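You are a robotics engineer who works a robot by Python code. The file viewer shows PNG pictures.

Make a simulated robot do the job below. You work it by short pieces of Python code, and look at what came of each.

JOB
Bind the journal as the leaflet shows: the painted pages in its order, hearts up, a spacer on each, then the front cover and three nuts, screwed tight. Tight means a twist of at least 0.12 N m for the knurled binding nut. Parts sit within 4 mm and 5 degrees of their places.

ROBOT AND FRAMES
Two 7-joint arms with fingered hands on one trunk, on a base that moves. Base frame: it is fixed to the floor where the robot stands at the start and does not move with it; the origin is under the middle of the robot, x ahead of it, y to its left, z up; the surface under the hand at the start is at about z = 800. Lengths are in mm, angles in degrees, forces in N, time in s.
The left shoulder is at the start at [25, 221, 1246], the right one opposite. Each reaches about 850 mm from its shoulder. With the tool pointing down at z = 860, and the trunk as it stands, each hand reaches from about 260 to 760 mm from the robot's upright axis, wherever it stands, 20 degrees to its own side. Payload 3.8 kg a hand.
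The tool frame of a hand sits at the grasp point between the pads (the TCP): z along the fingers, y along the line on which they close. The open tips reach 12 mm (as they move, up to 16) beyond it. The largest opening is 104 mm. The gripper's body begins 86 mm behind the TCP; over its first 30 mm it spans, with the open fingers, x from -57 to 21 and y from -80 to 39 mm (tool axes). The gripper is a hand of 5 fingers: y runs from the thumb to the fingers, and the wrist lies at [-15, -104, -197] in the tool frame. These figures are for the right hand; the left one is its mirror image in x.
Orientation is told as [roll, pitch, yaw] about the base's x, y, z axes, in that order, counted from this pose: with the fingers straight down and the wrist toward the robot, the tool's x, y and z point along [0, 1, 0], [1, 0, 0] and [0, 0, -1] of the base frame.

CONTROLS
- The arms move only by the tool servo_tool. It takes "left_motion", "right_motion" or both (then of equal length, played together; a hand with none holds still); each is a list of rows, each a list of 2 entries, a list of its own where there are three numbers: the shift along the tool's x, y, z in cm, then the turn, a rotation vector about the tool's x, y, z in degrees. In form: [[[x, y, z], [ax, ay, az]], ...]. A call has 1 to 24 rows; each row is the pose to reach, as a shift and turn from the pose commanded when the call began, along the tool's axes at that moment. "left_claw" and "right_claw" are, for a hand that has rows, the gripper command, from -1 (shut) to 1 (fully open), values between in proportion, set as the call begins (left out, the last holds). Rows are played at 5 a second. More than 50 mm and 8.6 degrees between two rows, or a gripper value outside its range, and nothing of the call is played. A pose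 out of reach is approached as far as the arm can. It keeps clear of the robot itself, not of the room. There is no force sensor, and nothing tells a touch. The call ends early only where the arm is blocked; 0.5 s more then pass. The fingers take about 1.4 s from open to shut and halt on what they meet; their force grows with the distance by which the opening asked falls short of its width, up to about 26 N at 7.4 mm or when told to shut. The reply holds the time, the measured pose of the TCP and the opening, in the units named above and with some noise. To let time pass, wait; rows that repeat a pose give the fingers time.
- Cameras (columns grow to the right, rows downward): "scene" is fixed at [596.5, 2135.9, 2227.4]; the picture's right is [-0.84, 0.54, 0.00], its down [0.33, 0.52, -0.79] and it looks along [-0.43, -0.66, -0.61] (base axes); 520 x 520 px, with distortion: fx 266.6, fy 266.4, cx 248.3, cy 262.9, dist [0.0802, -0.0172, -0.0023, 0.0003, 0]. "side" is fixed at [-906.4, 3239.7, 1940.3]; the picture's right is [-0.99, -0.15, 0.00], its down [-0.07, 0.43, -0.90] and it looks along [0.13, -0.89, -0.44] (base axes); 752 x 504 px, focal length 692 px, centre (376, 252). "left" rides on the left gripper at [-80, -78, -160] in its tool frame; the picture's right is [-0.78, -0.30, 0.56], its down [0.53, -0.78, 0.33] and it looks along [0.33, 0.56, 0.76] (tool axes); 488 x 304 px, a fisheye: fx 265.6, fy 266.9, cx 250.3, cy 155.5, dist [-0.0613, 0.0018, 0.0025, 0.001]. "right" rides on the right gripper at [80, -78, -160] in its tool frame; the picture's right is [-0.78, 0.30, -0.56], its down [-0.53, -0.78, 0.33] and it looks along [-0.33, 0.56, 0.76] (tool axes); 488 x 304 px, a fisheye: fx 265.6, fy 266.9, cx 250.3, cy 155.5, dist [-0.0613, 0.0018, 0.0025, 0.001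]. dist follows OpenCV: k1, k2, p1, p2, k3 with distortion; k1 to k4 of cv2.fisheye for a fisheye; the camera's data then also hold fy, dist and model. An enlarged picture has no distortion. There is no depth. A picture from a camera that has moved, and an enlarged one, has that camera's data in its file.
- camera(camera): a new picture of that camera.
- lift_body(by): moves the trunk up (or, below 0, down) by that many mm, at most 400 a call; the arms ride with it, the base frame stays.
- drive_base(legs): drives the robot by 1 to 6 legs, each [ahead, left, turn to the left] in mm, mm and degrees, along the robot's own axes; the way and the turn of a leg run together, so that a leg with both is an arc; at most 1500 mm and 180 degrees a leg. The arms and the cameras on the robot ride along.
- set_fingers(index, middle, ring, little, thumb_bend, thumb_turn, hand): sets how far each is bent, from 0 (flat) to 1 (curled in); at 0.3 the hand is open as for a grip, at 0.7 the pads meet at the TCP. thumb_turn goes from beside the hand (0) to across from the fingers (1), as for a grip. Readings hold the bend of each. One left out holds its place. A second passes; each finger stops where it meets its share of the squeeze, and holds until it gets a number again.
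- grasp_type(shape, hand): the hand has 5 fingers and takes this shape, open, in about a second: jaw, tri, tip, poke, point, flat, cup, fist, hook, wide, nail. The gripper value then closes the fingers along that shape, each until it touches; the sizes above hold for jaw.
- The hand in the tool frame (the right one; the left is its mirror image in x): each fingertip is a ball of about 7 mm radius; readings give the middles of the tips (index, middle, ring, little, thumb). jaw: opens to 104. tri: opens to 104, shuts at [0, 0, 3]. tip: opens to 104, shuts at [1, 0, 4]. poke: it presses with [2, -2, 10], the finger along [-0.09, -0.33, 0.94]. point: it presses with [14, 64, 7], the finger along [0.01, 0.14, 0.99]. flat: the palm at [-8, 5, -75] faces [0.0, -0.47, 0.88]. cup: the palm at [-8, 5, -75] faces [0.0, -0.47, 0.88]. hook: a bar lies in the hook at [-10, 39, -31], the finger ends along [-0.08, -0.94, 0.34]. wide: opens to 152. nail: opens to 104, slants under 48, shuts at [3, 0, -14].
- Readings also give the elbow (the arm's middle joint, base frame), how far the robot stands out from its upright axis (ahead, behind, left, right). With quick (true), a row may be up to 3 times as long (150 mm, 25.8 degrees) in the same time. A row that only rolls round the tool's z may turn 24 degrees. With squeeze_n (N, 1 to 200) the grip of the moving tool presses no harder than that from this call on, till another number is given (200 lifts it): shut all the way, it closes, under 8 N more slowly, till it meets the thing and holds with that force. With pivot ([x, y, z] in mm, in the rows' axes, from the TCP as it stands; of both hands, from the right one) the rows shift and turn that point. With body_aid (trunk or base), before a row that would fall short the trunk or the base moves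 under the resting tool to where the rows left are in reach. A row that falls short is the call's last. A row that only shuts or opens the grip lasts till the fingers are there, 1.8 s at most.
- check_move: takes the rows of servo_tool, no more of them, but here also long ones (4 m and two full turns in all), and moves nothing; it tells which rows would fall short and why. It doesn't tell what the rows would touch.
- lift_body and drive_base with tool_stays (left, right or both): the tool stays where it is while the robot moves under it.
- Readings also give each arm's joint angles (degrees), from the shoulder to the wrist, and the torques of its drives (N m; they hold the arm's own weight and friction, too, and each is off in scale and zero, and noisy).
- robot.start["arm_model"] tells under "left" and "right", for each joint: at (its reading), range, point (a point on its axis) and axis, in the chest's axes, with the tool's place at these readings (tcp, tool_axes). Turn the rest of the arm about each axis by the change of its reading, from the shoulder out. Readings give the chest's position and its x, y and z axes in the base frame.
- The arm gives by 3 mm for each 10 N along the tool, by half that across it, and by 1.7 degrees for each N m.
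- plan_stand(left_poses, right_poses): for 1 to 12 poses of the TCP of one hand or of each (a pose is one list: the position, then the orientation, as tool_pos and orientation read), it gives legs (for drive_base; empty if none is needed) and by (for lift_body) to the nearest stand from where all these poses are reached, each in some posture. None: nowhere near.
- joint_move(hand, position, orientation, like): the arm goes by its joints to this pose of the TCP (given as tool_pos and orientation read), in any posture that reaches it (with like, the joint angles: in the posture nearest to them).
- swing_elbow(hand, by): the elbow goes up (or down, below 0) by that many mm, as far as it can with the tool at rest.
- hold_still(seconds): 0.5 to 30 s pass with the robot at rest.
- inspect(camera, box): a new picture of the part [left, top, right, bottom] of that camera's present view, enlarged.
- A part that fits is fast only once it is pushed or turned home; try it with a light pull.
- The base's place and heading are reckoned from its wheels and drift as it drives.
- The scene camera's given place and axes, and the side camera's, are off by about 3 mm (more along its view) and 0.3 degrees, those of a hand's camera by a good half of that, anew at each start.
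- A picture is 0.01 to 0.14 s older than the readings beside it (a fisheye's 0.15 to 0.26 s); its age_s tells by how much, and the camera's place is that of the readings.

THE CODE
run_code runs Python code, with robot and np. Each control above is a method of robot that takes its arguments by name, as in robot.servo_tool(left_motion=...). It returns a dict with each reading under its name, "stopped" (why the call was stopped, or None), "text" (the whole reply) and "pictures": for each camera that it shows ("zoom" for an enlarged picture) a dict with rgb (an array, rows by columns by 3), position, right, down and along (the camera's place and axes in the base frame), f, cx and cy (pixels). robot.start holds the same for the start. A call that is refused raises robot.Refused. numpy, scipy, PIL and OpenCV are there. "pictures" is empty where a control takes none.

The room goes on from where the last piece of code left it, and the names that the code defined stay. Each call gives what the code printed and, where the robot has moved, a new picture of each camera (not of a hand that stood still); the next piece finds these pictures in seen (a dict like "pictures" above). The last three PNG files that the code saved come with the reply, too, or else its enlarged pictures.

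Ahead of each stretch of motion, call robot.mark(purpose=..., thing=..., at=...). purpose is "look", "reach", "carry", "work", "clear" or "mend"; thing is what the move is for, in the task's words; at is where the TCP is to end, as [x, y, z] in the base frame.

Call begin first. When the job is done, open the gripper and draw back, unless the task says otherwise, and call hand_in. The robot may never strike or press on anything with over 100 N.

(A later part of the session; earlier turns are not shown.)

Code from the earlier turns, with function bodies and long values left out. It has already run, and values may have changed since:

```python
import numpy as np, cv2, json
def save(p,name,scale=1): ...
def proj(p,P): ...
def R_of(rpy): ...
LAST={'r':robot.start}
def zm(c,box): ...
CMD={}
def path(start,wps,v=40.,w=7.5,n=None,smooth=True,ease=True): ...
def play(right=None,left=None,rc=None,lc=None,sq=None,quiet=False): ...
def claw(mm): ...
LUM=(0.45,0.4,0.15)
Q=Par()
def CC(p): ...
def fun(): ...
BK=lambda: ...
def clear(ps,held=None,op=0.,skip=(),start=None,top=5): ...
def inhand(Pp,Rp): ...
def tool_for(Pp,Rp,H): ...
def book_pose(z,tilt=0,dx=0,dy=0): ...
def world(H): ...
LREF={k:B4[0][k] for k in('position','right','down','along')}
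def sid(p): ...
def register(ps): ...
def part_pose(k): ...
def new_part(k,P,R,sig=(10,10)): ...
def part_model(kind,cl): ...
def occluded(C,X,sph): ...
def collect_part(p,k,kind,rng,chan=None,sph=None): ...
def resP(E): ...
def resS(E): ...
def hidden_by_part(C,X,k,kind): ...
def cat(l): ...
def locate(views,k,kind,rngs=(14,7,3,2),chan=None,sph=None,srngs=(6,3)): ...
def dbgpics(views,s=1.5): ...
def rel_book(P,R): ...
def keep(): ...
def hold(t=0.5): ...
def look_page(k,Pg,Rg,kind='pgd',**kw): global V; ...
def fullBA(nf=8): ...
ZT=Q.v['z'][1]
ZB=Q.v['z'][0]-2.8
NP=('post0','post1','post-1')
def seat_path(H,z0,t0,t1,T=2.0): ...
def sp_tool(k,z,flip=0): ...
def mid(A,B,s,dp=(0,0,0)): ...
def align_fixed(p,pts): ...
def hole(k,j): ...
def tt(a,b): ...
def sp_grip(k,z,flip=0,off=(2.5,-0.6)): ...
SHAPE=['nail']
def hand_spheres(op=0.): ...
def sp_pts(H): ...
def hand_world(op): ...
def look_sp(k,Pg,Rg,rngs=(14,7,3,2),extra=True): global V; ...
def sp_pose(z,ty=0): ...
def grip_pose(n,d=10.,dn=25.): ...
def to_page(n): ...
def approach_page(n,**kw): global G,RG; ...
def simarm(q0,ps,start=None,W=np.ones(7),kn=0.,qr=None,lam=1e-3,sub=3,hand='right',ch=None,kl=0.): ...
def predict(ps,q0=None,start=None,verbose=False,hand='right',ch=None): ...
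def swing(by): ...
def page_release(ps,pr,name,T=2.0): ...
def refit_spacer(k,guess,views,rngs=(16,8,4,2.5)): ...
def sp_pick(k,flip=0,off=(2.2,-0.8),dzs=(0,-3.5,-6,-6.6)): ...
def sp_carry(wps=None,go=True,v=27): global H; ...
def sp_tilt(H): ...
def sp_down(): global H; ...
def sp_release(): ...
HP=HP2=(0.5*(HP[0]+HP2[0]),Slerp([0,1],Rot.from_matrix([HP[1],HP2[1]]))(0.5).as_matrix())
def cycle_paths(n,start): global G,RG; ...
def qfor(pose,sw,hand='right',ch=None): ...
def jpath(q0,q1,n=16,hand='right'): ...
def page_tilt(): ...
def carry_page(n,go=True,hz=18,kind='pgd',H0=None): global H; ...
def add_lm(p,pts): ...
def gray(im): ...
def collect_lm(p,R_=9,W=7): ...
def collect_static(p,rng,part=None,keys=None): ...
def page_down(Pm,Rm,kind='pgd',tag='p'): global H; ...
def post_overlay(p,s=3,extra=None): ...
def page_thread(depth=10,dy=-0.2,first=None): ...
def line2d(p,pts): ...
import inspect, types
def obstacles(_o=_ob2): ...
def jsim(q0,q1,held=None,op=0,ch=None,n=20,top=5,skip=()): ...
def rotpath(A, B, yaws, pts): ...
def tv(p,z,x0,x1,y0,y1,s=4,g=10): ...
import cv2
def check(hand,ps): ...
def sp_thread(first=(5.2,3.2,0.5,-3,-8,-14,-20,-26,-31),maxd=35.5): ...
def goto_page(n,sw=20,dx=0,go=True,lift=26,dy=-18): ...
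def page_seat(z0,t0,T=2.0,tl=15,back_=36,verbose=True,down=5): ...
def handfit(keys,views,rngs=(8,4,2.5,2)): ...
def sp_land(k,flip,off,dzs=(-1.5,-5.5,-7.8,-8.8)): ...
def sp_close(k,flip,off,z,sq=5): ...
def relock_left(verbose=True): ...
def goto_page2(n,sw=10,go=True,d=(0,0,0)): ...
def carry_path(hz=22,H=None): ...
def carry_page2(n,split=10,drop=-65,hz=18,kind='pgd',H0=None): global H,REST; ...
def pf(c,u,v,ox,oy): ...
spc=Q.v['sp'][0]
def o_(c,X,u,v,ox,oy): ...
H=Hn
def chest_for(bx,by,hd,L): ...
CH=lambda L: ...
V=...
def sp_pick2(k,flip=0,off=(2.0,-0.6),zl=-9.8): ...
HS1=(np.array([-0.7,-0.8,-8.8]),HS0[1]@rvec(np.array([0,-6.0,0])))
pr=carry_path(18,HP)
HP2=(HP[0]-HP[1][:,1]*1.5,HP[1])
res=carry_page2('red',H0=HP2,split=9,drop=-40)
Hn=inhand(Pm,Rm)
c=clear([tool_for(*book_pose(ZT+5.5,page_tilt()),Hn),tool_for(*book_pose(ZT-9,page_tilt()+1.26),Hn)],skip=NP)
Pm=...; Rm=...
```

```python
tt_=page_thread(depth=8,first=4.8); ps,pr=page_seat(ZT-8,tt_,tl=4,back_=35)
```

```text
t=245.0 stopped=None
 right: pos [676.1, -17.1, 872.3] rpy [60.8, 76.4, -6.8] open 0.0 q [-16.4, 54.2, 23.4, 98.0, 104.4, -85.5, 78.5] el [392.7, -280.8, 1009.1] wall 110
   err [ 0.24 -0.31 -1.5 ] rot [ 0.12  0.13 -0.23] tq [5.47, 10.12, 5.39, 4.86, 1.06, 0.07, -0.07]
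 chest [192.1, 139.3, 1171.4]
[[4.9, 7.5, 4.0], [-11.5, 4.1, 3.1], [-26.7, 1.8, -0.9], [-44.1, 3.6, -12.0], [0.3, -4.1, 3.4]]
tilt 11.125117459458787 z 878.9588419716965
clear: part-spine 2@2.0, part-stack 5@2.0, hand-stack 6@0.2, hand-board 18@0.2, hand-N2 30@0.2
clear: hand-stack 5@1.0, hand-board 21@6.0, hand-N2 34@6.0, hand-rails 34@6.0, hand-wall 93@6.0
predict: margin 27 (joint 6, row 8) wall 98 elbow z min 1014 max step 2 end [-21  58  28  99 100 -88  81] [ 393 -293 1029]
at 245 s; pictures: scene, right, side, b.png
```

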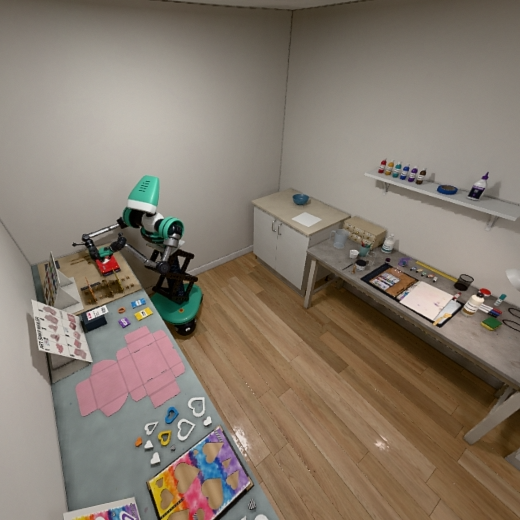

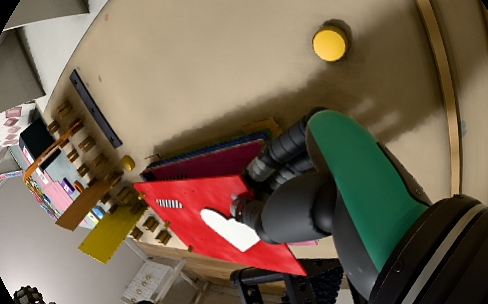

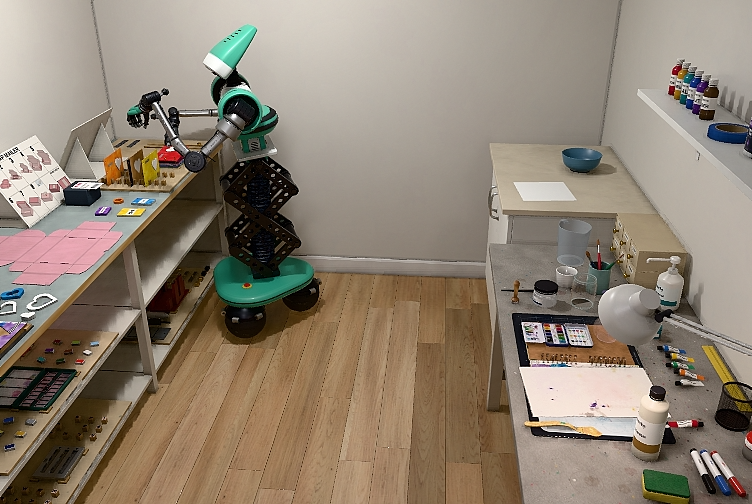

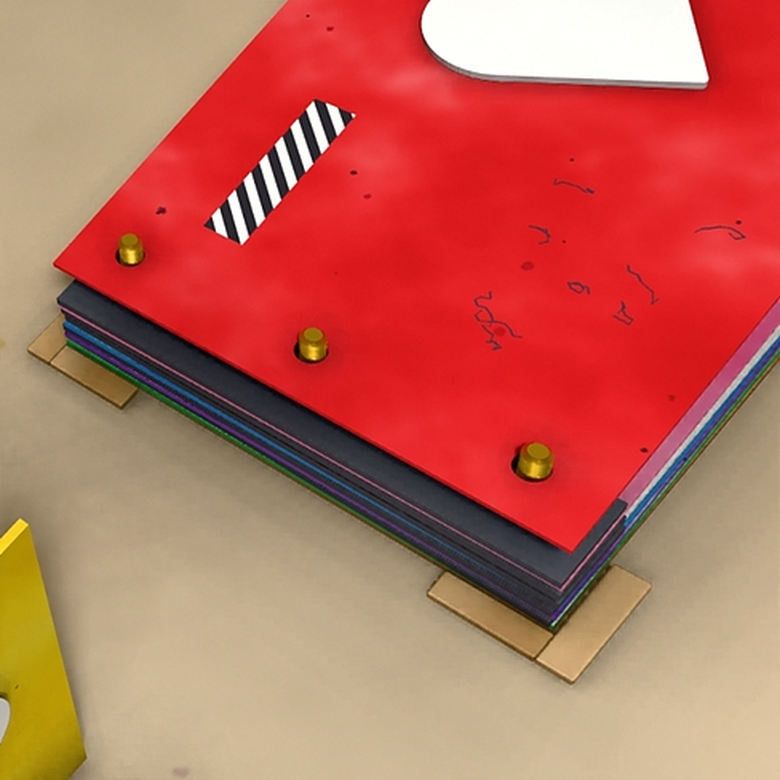

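```python
page_release(ps,pr,'red page')
q0=np.array(LAST['r']['right_joint angles']); print(Q.v['S7'],Q.v['S8'])
for z in(880,900):
  for sw in(20,35):
    g=sp_grip('S7',z); hov=(g[0]+[-12,5,0],g[1]); q1=qfor(hov,sw); print(z,sw,q1.round()); c=jsim(q0,q1,op=16,top=6)
A=CMD['right']; g=sp_grip('S7',880); hov=(g[0]+[-12,5,0],g[1])
w=mid(A,hov,.45,(10,10,22)); pr=path(A,[w,hov],v=32,w=7.8); print(len(pr)); predict(pr); clear(pr,op=16)
```

```text
t=247.7 stopped=None
 right: pos [677.5, -48.7, 870.8] rpy [29.3, 72.1, -36.9] open 17.1 q [-20.3, 58.0, 27.9, 99.2, 99.7, -88.0, 80.8] el [393.3, -293.8, 1027.9] wall 97
   err [-0.45  0.66 -1.61] rot [0.24 0.03 0.06] tq [5.49, 10.74, 5.18, 4.65, 0.76, 0.03, -0.04]
 chest [192.0, 139.2, 1171.4]
[ 974.51 -214.54   93.8 ] [1041.3  -203.99   91.62]
880 20 [ 44.  43.  17.  55.  30. -69. -15.]
  jsim wall 99 tcp [(677, -48, 872), (753, -86, 864), (819, -126, 860), (875, -162, 859), (922, -191, 864), (963, -212, 880)]
clear: hand-rails 5@8.0, hand-N2 5@4.8, hand-board 13@5.0, hand-stack 15@0.2, hand-wall 44@13.0, hand-N3 98@0.2
880 35 [ 42.  50.   5.  55.  41. -66.  -9.]
  jsim wall 99 tcp [(677, -48, 872), (747, -78, 859), (810, -110, 852), (868, -143, 851), (919, -178, 859), (963, -212, 880)]
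clear: hand-N2 -2@5.8, hand-rails -2@9.8, hand-board 6@8.0, hand-stack 14@0.2, hand-wall 56@14.0, hand-N3 98@0.2
900 20 [ 45.  43.  16.  56.  30. -72. -14.]
  jsim wall 99 tcp [(677, -48, 872), (752, -85, 866), (818, -123, 865), (874, -159, 869), (922, -189, 879), (963, -212, 900)]
clear: hand-N2 7@3.5, hand-rails 10@4.8, hand-stack 15@0.2, hand-board 16@4.0, hand-wall 47@13.0, hand-N3 98@0.2
900 35 [ 43.  51.   5.  56.  41. -68.  -8.]
  jsim wall 99 tcp [(677, -48, 872), (746, -76, 862), (810, -107, 858), (868, -141, 861), (919, -176, 874), (963, -212, 900)]
clear: hand-N2 1@4.0, hand-rails 5@6.0, hand-board 11@5.0, hand-stack 14@0.2, hand-wall 59@15.0, hand-N3 98@0.2
14
predict: margin 27 (joint 6, row 1) wall 96 elbow z min 1037 max step 11 end [ 45  62 -20  55  60 -57  -1] [ 531 -226 1069]
clear: hand-stack 16@0.2, hand-board 23@0.2, hand-N2 28@1.2, hand-rails 35@0.2, hand-wall 61@14.0
at 248 s; pictures: scene, right, side, a.png
```

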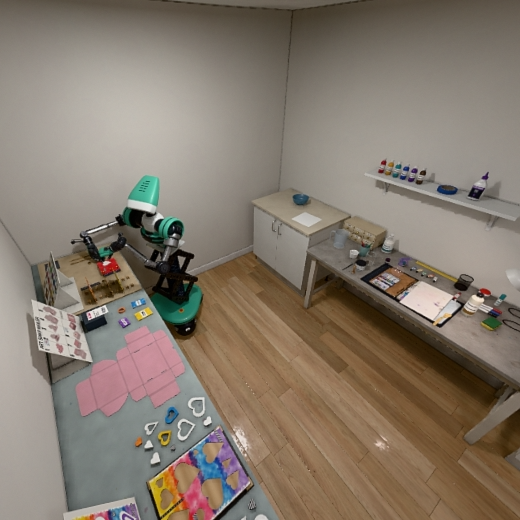

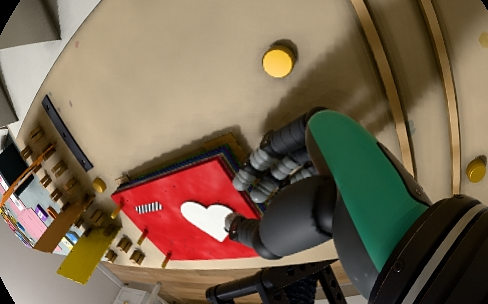

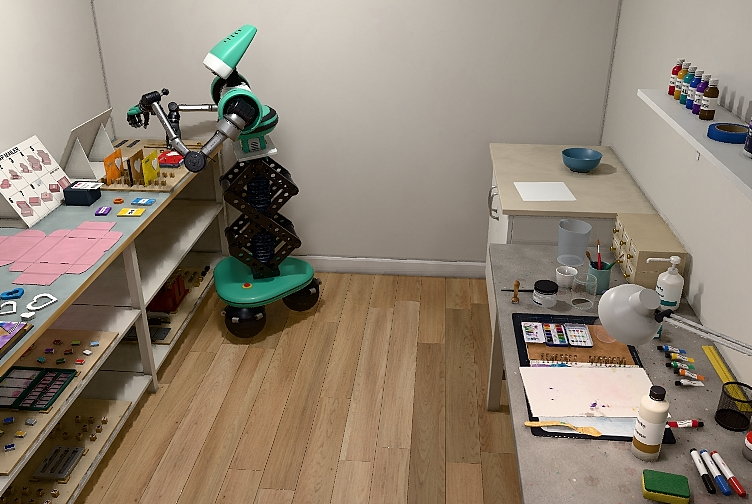

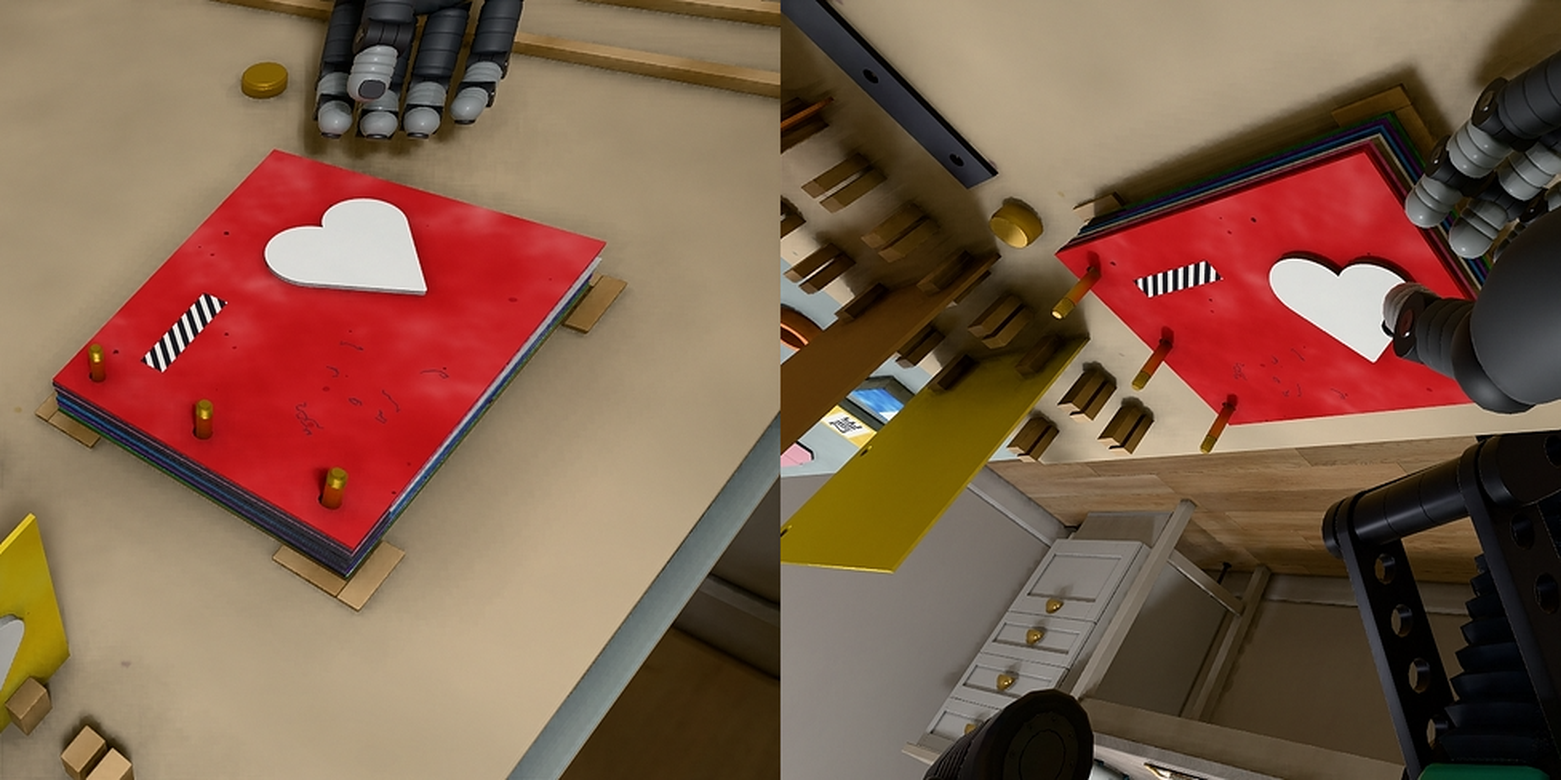

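```python
o=predict(pr,verbose=True); SHAPE[0]='nail'
tg=tool_for(*sp_pose(ZT+14,-3.5),HS1); lf=sp_grip('S7',ZB+14)
def ret(A):
    w1=mid(A,tg,0.25); w1=(np.array([*(0.85*A[0][:2]+0.15*tg[0][:2]),tg[0][2]+6]),w1[1]); w2=mid(A,tg,0.72); w2=(np.array([*w2[0][:2],tg[0][2]+12]),w2[1]); return path(A,[w1,w2,tg],v=30,w=7.2)
o1=predict([sp_grip('S7',ZB+40),sp_grip('S7',ZB-9),lf],o['q'],hov); predict(ret(lf),o1['q'],lf); clear(ret(lf),sp_pts(HS1),op=21,start=lf)
for sw in(20,35): predict(ret(lf),qfor(lf,sw),lf)
SHAPE[0]='jaw'
```

```text
1 [-18  61  26  97  99 -88  79] [ 406 -293 1037] 97
    2 [-12  66  21  94  98 -87  74] [ 429 -293 1054] 96
    3 [ -5  70  14  90  97 -85  68] [ 448 -291 1072] 97
    4 [  4  74   5  86  95 -84  63] [ 465 -287 1085] 100
    5 [ 15  73  -3  83  90 -84  57] [ 478 -279 1086] 107
    6 [ 23  72  -8  79  84 -85  51] [ 489 -270 1083] 116
    7 [ 29  70 -11  76  78 -84  44] [ 499 -261 1079] 124
    8 [ 34  68 -14  73  73 -82  37] [ 507 -254 1078] 131
    9 [ 37  67 -16  70  69 -79  31] [ 513 -248 1076] 137
    10 [ 40  66 -17  67  66 -75  24] [ 518 -242 1075] 142
    11 [ 42  65 -18  64  63 -70  17] [ 523 -237 1074] 147
    12 [ 43  64 -19  60  61 -64   9] [ 526 -232 1072] 151
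    13 [ 44  63 -20  57  61 -60   3] [ 529 -228 1070] 155
    14 [ 45  62 -20  55  60 -57  -1] [ 531 -226 1069] 157
predict: margin 27 (joint 6, row 1) wall 96 elbow z min 1037 max step 11 end [ 45  62 -20  55  60 -57  -1] [ 531 -226 1069]
predict: margin 36 (joint 4, row 2) wall 177 elbow z min 1050 max step 9 end [ 49  56 -21  42  60 -51  -8] [ 546 -198 1056]
predict: margin 23 (joint 4, row 19) wall 94 elbow z min 1030 max step 8 end [ 21  62 -22 121  85 -68 -32] [ 486 -245 1030]
clear: part-post-1 8@19.0, part-post0 11@19.0, part-post1 14@19.0, hand-post0 14@18.0, part-board 16@0.2
predict: margin 16 (joint 6, row 19) wall 207 elbow z min 911 max step 8 end [ 12  27   1 121  63 -99 -41] [ 427 -142  911]
predict: margin 23 (joint 4, row 19) wall 159 elbow z min 952 max step 8 end [ 13  42  -6 121  73 -86 -36] [ 451 -197  952]
at 248 s; pictures: none, as the robot has not moved
```

```python
robot.mark(purpose='reach',thing='spacer',at=[973,-216,806])
if check('right',pr):
    r=play(right=pr)
    r=robot.grasp_type(shape='nail',hand='right'); LAST['r']=r; SHAPE[0]='nail'
    tgp=sp_grip('S7',ZB+3,0,(2.0,-0.8)); tgp=(tgp[0]+[-2,0,0],tgp[1])
    d=path(CMD['right'],[(tgp[0]+[0,0,24],tgp[1]),tgp],v=16)
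    print(len(d)); c1=clear(d[:3],op=97); c2=clear(d[3:],op=40,start=d[2]); o=predict(d+[sp_grip('S7',ZB-9)])
    if min(c1,c2)>5 and check('right',d+[sp_grip('S7',ZB-10)]):
        r=play(right=d,rc=claw(34)); r=hold(); print(r['right_fingertips'],r['right_opening'])
        V=[zm('right',[140,110,320,290]),zm('right',[130,40,330,240])]; register(V)
        save(np.hstack([tv(V[0],ZB+2.8,940,1070,-240,-120,6),tv(V[1],ZB+2.8,940,1070,-240,-120,6)]),'a.png')
```

```text
check 14 every row is in reach
t=251.2 stopped=None
 right: pos [963.8, -213.0, 879.4] rpy [0.0, 0.0, 3.8] open 17.1 q [44.4, 61.8, -18.8, 55.2, 59.8, -57.2, -0.8] el [529.0, -225.5, 1067.3] wall 158
   err [ 0.52 -1.   -0.6 ] rot [ 0. -0. -0.] tq [12.36, 11.94, 4.71, 4.61, 0.21, 0.61, -0.08]
 chest [192.0, 139.2, 1171.4]
6
clear: hand-rails 34@3.0, hand-board 38@3.0, hand-wall 56@3.0, hand-leaflet 134@0.2, hand-N2 161@3.0
clear: hand-board 9@3.0, hand-rails 25@3.0, hand-wall 56@1.0, hand-leaflet 142@0.2, hand-N2 174@3.0
predict: margin 36 (joint 4, row 7) wall 163 elbow z min 1050 max step 4 end [ 50  53 -21  38  59 -48 -12] [ 550 -187 1050]
check 7 every row is in reach
t=254.0 stopped=None
 right: pos [973.6, -216.9, 817.6] rpy [0.1, 0.0, 3.8] open 32.0 q [47.9, 54.5, -20.0, 41.6, 58.9, -50.1, -9.1] el [542.1, -196.7, 1050.8] wall 186
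   err [ 0.16 -0.42 -0.06] rot [ 0.1   0.01 -0.  ] tq [13.13, 10.44, 3.06, 5.75, 0.07, 0.71, 0.06]
 chest [192.1, 139.2, 1171.4]
[[2.0, 23.9, -13.9], [-8.5, -3.8, -46.7], [-24.9, -7.2, -54.5], [-36.6, -7.6, -62.7], [2.1, -25.7, -14.6]] 34.2
at 255 s; pictures: scene, right, side, a.png
```

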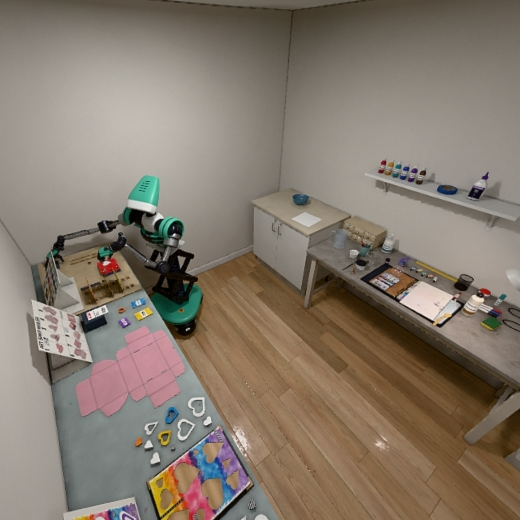

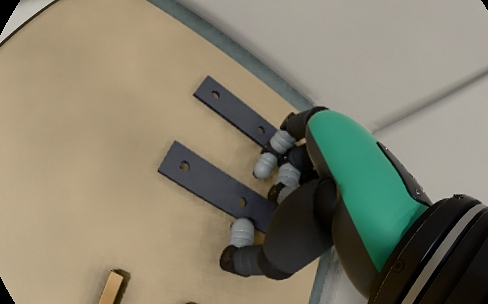

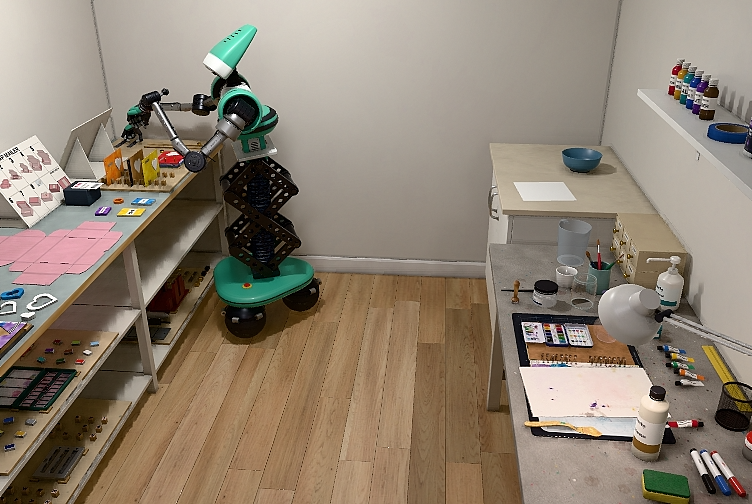

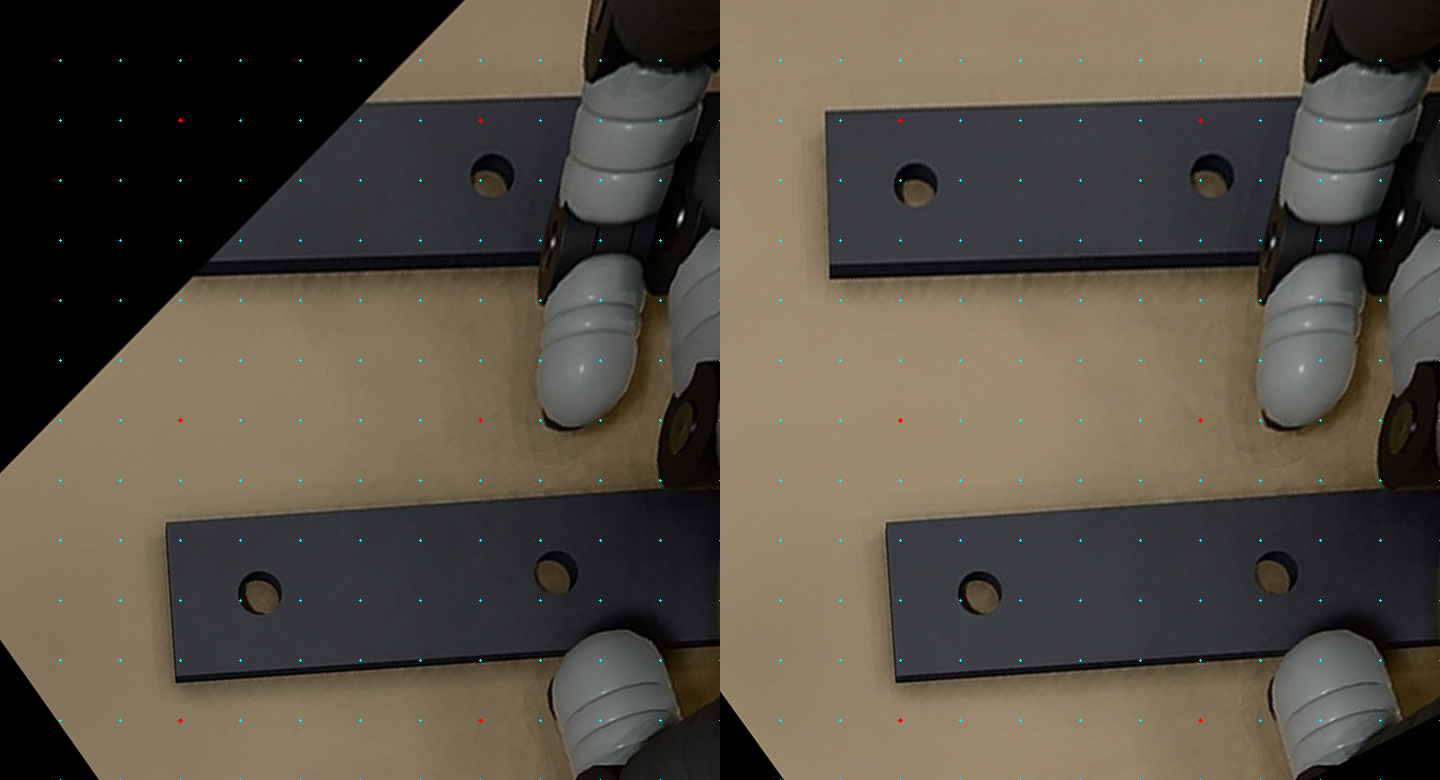

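```python
S7w=Q.v['S7'].copy(); Q.v['S7']=np.array([974.9,-212.9,93.85])
ok=sp_pick2('S7')
A=CMD['right']; tg=tool_for(*sp_pose(ZT+14,-3.5),HS1)
for nm,wp in(('a',[((935,-170,872),18),((840,-40,888),48),((700,90,892),82)]),('b',[((945,-160,872),12),((860,-30,888),35),((715,85,892),76)]),('c',[((940,-165,872),25),((850,-35,888),62),((705,90,892),88)])):
    wps=[(np.array(p,float),R_of([0,0,y])) for p,y in wp]; print(nm); sp_carry(wps,go=False,v=30)
```

```text
t=255.5 stopped=None
 right: pos [976.1, -214.4, 805.5] rpy [0.1, -0.1, 3.8] open 34.3 q [49.6, 52.7, -20.3, 38.0, 58.6, -48.5, -11.1] el [550.7, -187.1, 1051.6] wall 195
   err [0.47 0.46 0.64] rot [ 0.11 -0.09 -0.05] tq [11.75, 8.77, 2.01, 4.56, 0.11, 0.38, -0.13]
 chest [192.2, 139.7, 1172.0]
t=256.2 stopped=None
 right: pos [975.9, -214.3, 805.3] rpy [0.0, -0.3, 3.6] open 34.9 q [49.3, 52.7, -20.2, 38.3, 58.6, -48.3, -10.8] el [548.8, -184.5, 1050.8] wall 198
   err [0.27 0.56 1.74] rot [ 0.02 -0.3  -0.25] tq [9.95, 8.27, 1.89, 5.14, 0.27, 0.1, -0.04]
 chest [192.0, 139.6, 1172.0]
[[3.0, 18.0, -14.3], [-8.5, -3.8, -46.7], [-24.9, -7.2, -54.5], [-36.6, -7.6, -62.7], [1.6, -19.3, -15.0]] 25.8
[[3.0, 16.9, -13.6], [-9.3, -4.0, -55.6], [-25.6, -6.8, -61.7], [-36.1, -7.9, -67.7], [2.8, -19.1, -15.1]] 20.4
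a
clear: part-post-1 8@19.0, part-post0 11@19.0, part-post1 14@19.0, part-board 15@0.2, hand-post0 16@19.0, hand-board 22@0.2
predict: margin 23 (joint 4, row 19) wall 115 elbow z min 1030 max step 9 end [ 21  62 -22 121  84 -68 -32] [ 486 -246 1030]
b
clear: part-post-1 8@19.0, part-post0 11@19.0, part-post1 14@19.0, part-board 15@0.2, hand-post0 16@19.0, hand-board 22@0.2
predict: margin 23 (joint 4, row 19) wall 119 elbow z min 1035 max step 9 end [ 22  63 -23 121  85 -67 -32] [ 488 -248 1035]
c
clear: part-post-1 8@19.0, part-post0 11@19.0, part-post1 14@19.0, part-board 15@0.2, hand-post0 16@19.0, hand-board 22@0.2
predict: margin 23 (joint 4, row 19) wall 134 elbow z min 1025 max step 6 end [ 20  60 -20 121  84 -70 -32] [ 484 -244 1025]
at 258 s; pictures: scene, right, side, a.png
```

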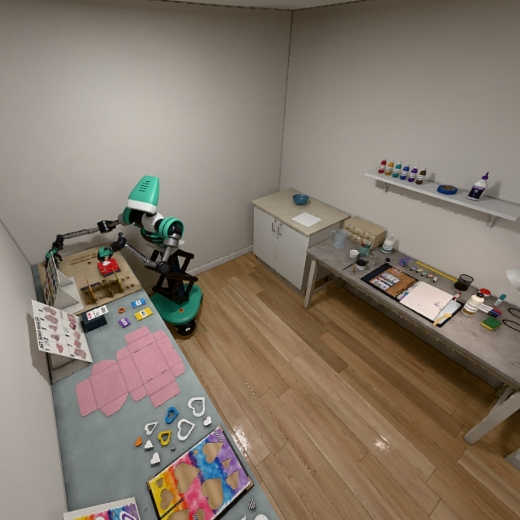

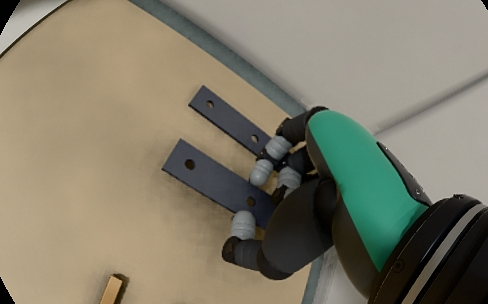

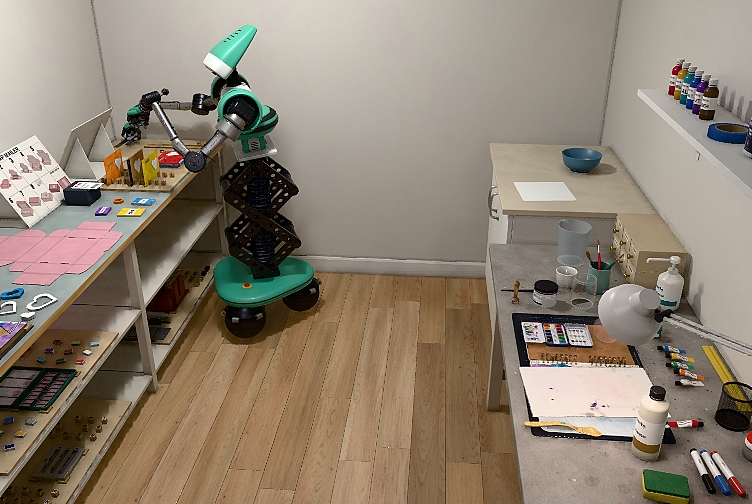

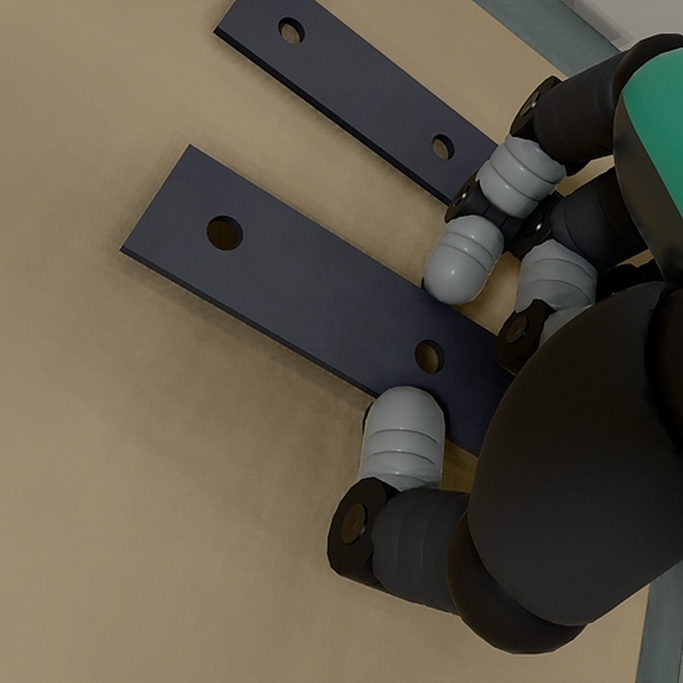

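```python
res=sp_carry(wps,v=30)
if res:
    e=sp_down(); print(e)
```

```text
clear: part-post-1 8@19.0, part-post0 11@19.0, part-post1 14@19.0, part-board 15@0.2, hand-post0 16@19.0, hand-board 22@0.2
predict: margin 23 (joint 4, row 19) wall 134 elbow z min 1025 max step 6 end [ 20  60 -20 121  84 -70 -32] [ 484 -244 1025]
check 19 every row is in reach
t=262.3 stopped=None
 right: pos [626.3, 136.1, 871.7] rpy [2.4, -0.3, 93.7] open 20.1 q [20.9, 62.0, -21.6, 121.4, 84.9, -68.3, -32.1] el [485.5, -249.0, 1029.5] wall 137
   err [-0.46  0.81 -0.37] rot [ 0.31 -0.08  0.04] tq [9.16, 6.41, 5.35, 4.45, 0.53, 0.55, -0.05]
 chest [193.1, 138.8, 1170.4]
[[2.1, 16.4, -13.2], [-9.3, -3.4, -57.2], [-25.0, -6.3, -64.2], [-37.2, -6.2, -69.5], [1.8, -19.1, -16.0]] 20.1
inliers [('l', 'top', 26, 47), ('l', 'sA', 8, 12), ('l', 'top', 64, 96), ('l', 'sA', 14, 46), ('r', 'top', 15, 18), ('r', 'sA', 85, 87), ('r', 'top', 43, 48), ('r', 'sA', 88, 90)] static 217
  ('L', 45) [ 0.26 -0.2   0.25  0.03 -0.01 -0.03]
  ('R', 45) [ 1.28  0.16 -0.19  0.01 -0.02 -0.01]
  top [-0.76  1.24 -0.21 -0.49 -0.09 -0.11]
  sd [0.26 0.56 0.81 0.77 0.69 0.36]
holes - post tops [[1.13, 2.67, 8.92], [0.9, 1.81, 13.66], [0.67, 0.95, 18.4]] rot [-0.42 -5.46 -1.01]
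in hand [-1.61  1.01 -8.5 ] [-0.4  -7.96 -1.02]
[[2.1, 16.4, -13.2], [-9.3, -3.4, -57.2], [-25.0, -6.3, -64.2], [-37.2, -6.2, -69.5], [1.8, -19.1, -16.0]]
inliers [('l', 'top', 32, 43), ('l', 'sB', 9, 22), ('l', 'top', 67, 100), ('l', 'sB', 19, 34), ('r', 'top', 12, 16), ('r', 'sB', 48, 54), ('r', 'top', 41, 45), ('r', 'sB', 49, 61)] static 205
  ('L', 46) [-0.04 -0.13  0.23  0.02 -0.   -0.  ]
  ('R', 46) [ 0.48  0.23  0.38  0.01 -0.02 -0.05]
  top [-0.86  1.19 -0.47 -0.52 -0.    0.02]
  sd [0.26 0.57 0.88 1.9  0.82 0.49]
holes - post tops [[-1.07, 0.71, 5.26], [-1.12, 0.39, 7.5], [-1.17, 0.07, 9.75]] rot [-1.94 -2.57 -0.41]
holes - post tops [[-1.07, 0.71, 5.26], [-1.12, 0.39, 7.5], [-1.17, 0.07, 9.75]] rot [-1.94 -2.57 -0.41]
1.1728086989191624
at 264 s; pictures: scene, right, side, a.png
```

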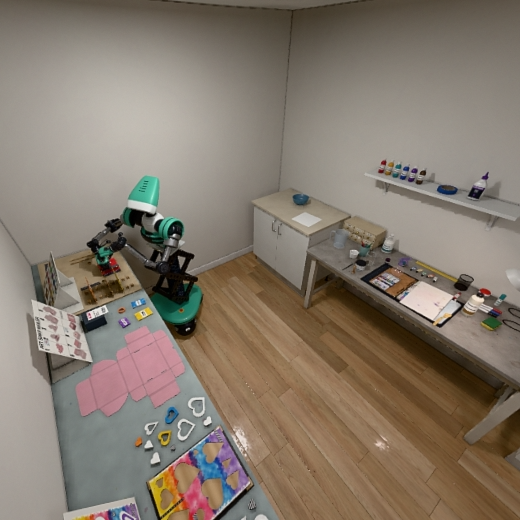

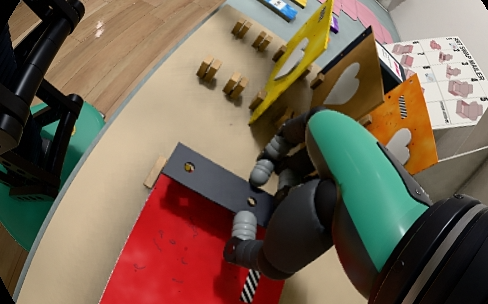

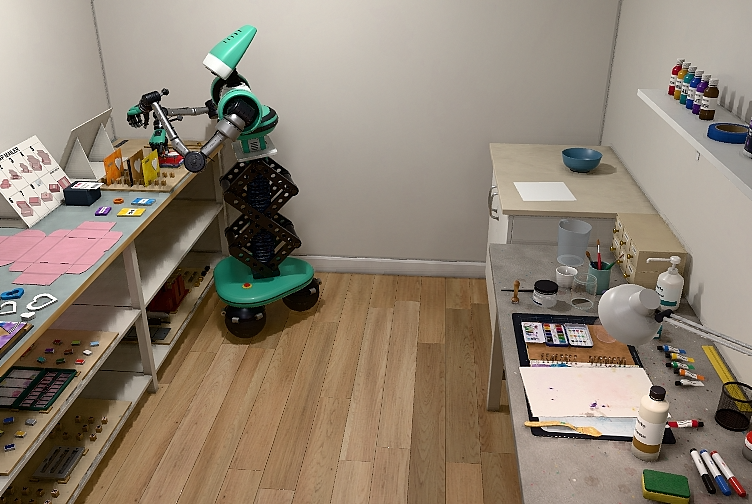

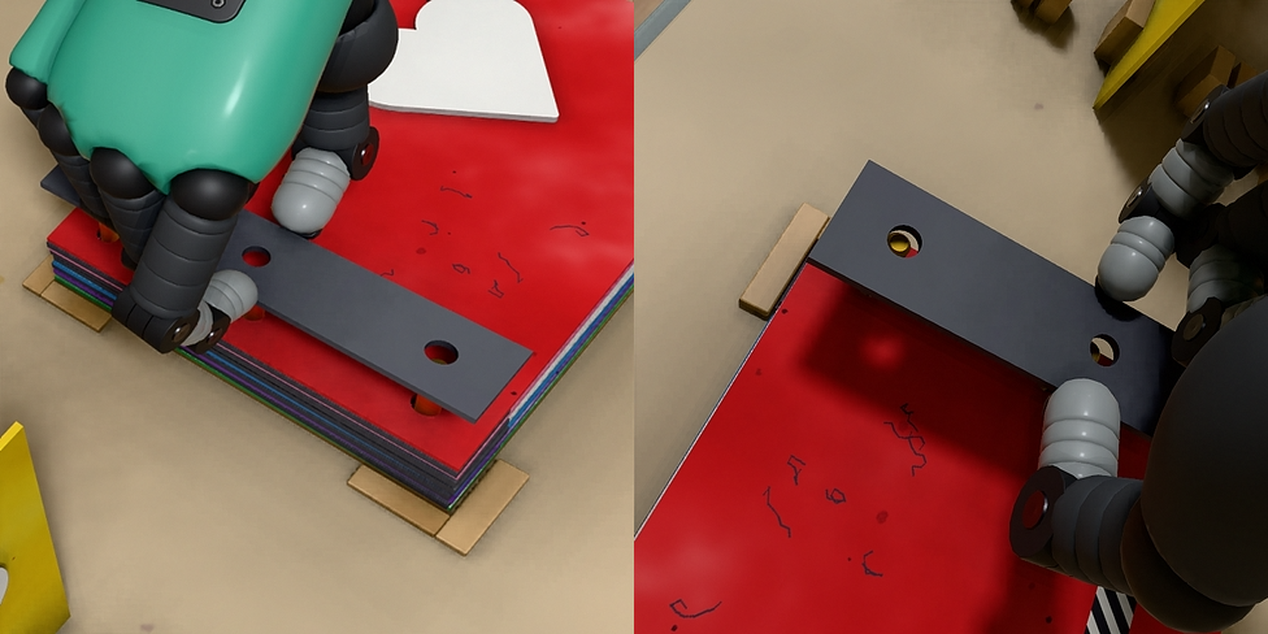

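```python
src=inspect.getsource(look_sp).replace("collect_part(p,'top','pgd',rs,None,sph)","collect_part(p,'top','pgd',rs,TOPCH[0],sph)").replace("collect_part(p,k,'spd',rp,LUM,sph)","collect_part(p,k,'spd',rp,SPCH[0],sph)")
TOPCH=[np.array([-1,1,1.])/2]; SPCH=[np.array([1.,0,0])]
exec(src,globals()); look_sp_src=src
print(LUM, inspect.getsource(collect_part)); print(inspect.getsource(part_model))
P,R=look_sp('sB',*world(H),rngs=(7,3,2)); Hn=inhand(P,R); print(Hn[0],H[0]); save(dbgpics(V),'a.png')
```

```text
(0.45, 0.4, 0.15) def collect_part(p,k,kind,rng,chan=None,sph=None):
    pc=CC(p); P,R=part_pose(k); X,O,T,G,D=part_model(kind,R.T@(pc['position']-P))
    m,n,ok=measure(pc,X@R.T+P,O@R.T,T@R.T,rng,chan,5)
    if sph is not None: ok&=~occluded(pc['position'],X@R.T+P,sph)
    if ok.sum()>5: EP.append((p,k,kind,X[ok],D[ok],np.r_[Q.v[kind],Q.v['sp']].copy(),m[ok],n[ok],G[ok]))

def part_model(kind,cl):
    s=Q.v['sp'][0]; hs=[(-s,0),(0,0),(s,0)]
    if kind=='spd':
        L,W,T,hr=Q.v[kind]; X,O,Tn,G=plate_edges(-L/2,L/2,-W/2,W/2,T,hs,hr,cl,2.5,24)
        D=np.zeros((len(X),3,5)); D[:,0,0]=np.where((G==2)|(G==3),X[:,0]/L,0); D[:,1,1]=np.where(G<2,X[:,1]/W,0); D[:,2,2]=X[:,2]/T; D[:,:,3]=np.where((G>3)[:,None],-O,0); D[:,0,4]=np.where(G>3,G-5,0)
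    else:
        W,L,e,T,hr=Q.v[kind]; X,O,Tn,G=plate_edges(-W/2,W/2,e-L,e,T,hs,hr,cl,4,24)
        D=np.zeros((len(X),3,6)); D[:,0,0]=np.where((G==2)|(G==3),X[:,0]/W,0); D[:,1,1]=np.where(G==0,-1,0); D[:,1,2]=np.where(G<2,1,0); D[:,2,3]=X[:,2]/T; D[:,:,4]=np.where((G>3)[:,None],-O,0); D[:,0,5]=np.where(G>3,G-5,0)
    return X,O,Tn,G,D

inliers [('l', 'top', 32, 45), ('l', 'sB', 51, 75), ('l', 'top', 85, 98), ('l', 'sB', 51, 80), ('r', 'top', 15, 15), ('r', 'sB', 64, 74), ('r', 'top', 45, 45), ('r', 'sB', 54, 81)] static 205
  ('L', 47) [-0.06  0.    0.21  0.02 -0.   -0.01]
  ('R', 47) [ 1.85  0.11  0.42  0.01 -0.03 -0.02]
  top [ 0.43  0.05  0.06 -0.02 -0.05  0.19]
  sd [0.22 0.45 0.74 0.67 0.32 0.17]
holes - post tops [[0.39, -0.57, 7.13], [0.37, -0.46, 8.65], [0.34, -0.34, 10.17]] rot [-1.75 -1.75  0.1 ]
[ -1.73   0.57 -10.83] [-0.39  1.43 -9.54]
at 264 s; pictures: a.png
```

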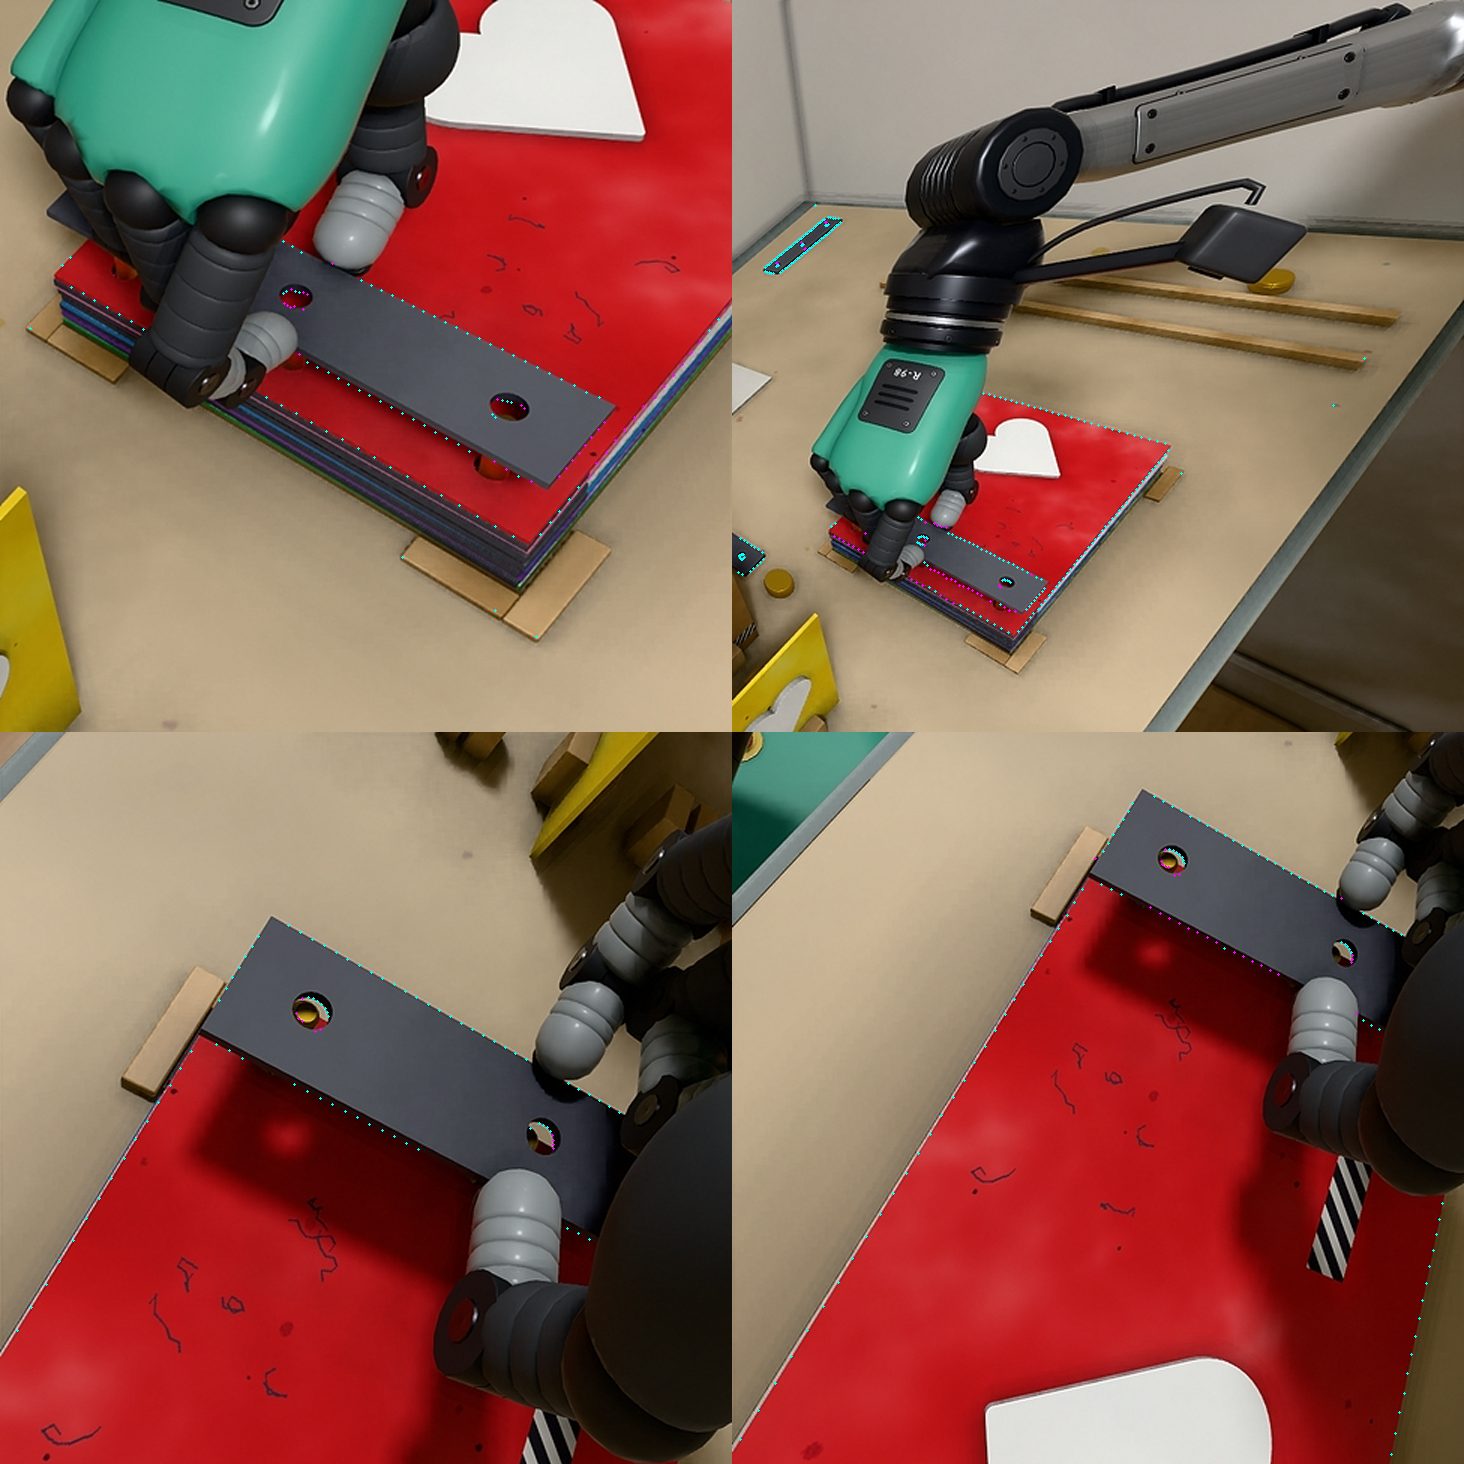

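```python
Z=[zm('right',[168,147,210,189]),zm('right',[231,181,273,223]),zm('left',[400,182,428,210])]
for z,vv in zip(Z,(V[2],V[2],V[0])):
    if z['cam']=='left': z.update(LREF); z.pop('_M',None)
    z['sid']=vv['sid']
    if z['cam']=='right':
        for k in('position',): z[k]=vv[k]
b,Rb=BK(); ims=[]
th=np.linspace(0,2*np.pi,40)[:-1]; circ=np.stack([np.cos(th),np.sin(th),0*th],1)
for z in Z:
    c=CC(z); im=z['rgb'].copy()
    for j in(-1,0):
        for X,col in((np.array([*(b+Rb[:,0]*j*spc)[:2],ZT])+2*circ,(0,255,0)),((np.array([j*spc,0,0])+3.62*circ)@R.T+P,(0,255,255))):
            for u,v in proj(c,X): cv2.circle(im,(int(round(u-.5)),int(round(v-.5))),1,col,-1)
    ims.append(im)
save(np.hstack(ims),'a.png')
```

```text
at 264 s; pictures: a.png
```

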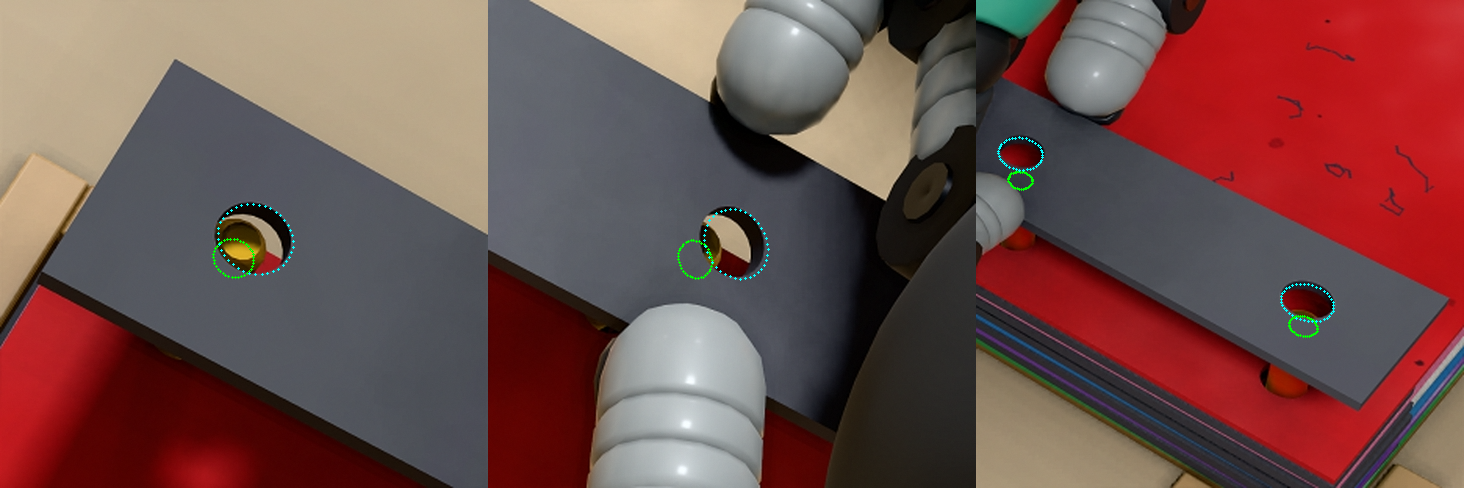

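```python
save(np.hstack([cv2.resize(Z[0]['rgb'][180:300,195:315],None,fx=6,fy=6,interpolation=cv2.INTER_CUBIC),cv2.resize(Z[2]['rgb'][262:352,286:376],None,fx=8,fy=8,interpolation=cv2.INTER_CUBIC)]),'a.png')
T0=np.array([*(b-Rb[:,0]*spc)[:2],ZT]); Hc=np.array([-spc,0,0])@R.T+P
for z in(Z[0],Z[2]): print(proj(CC(z),T0),proj(CC(z),Hc))
```

```text
[[233.97 258.37]] [[256.09 239.01]]
[[327.41 326.39]] [[331.46 302.97]]
at 264 s; pictures: a.png
```

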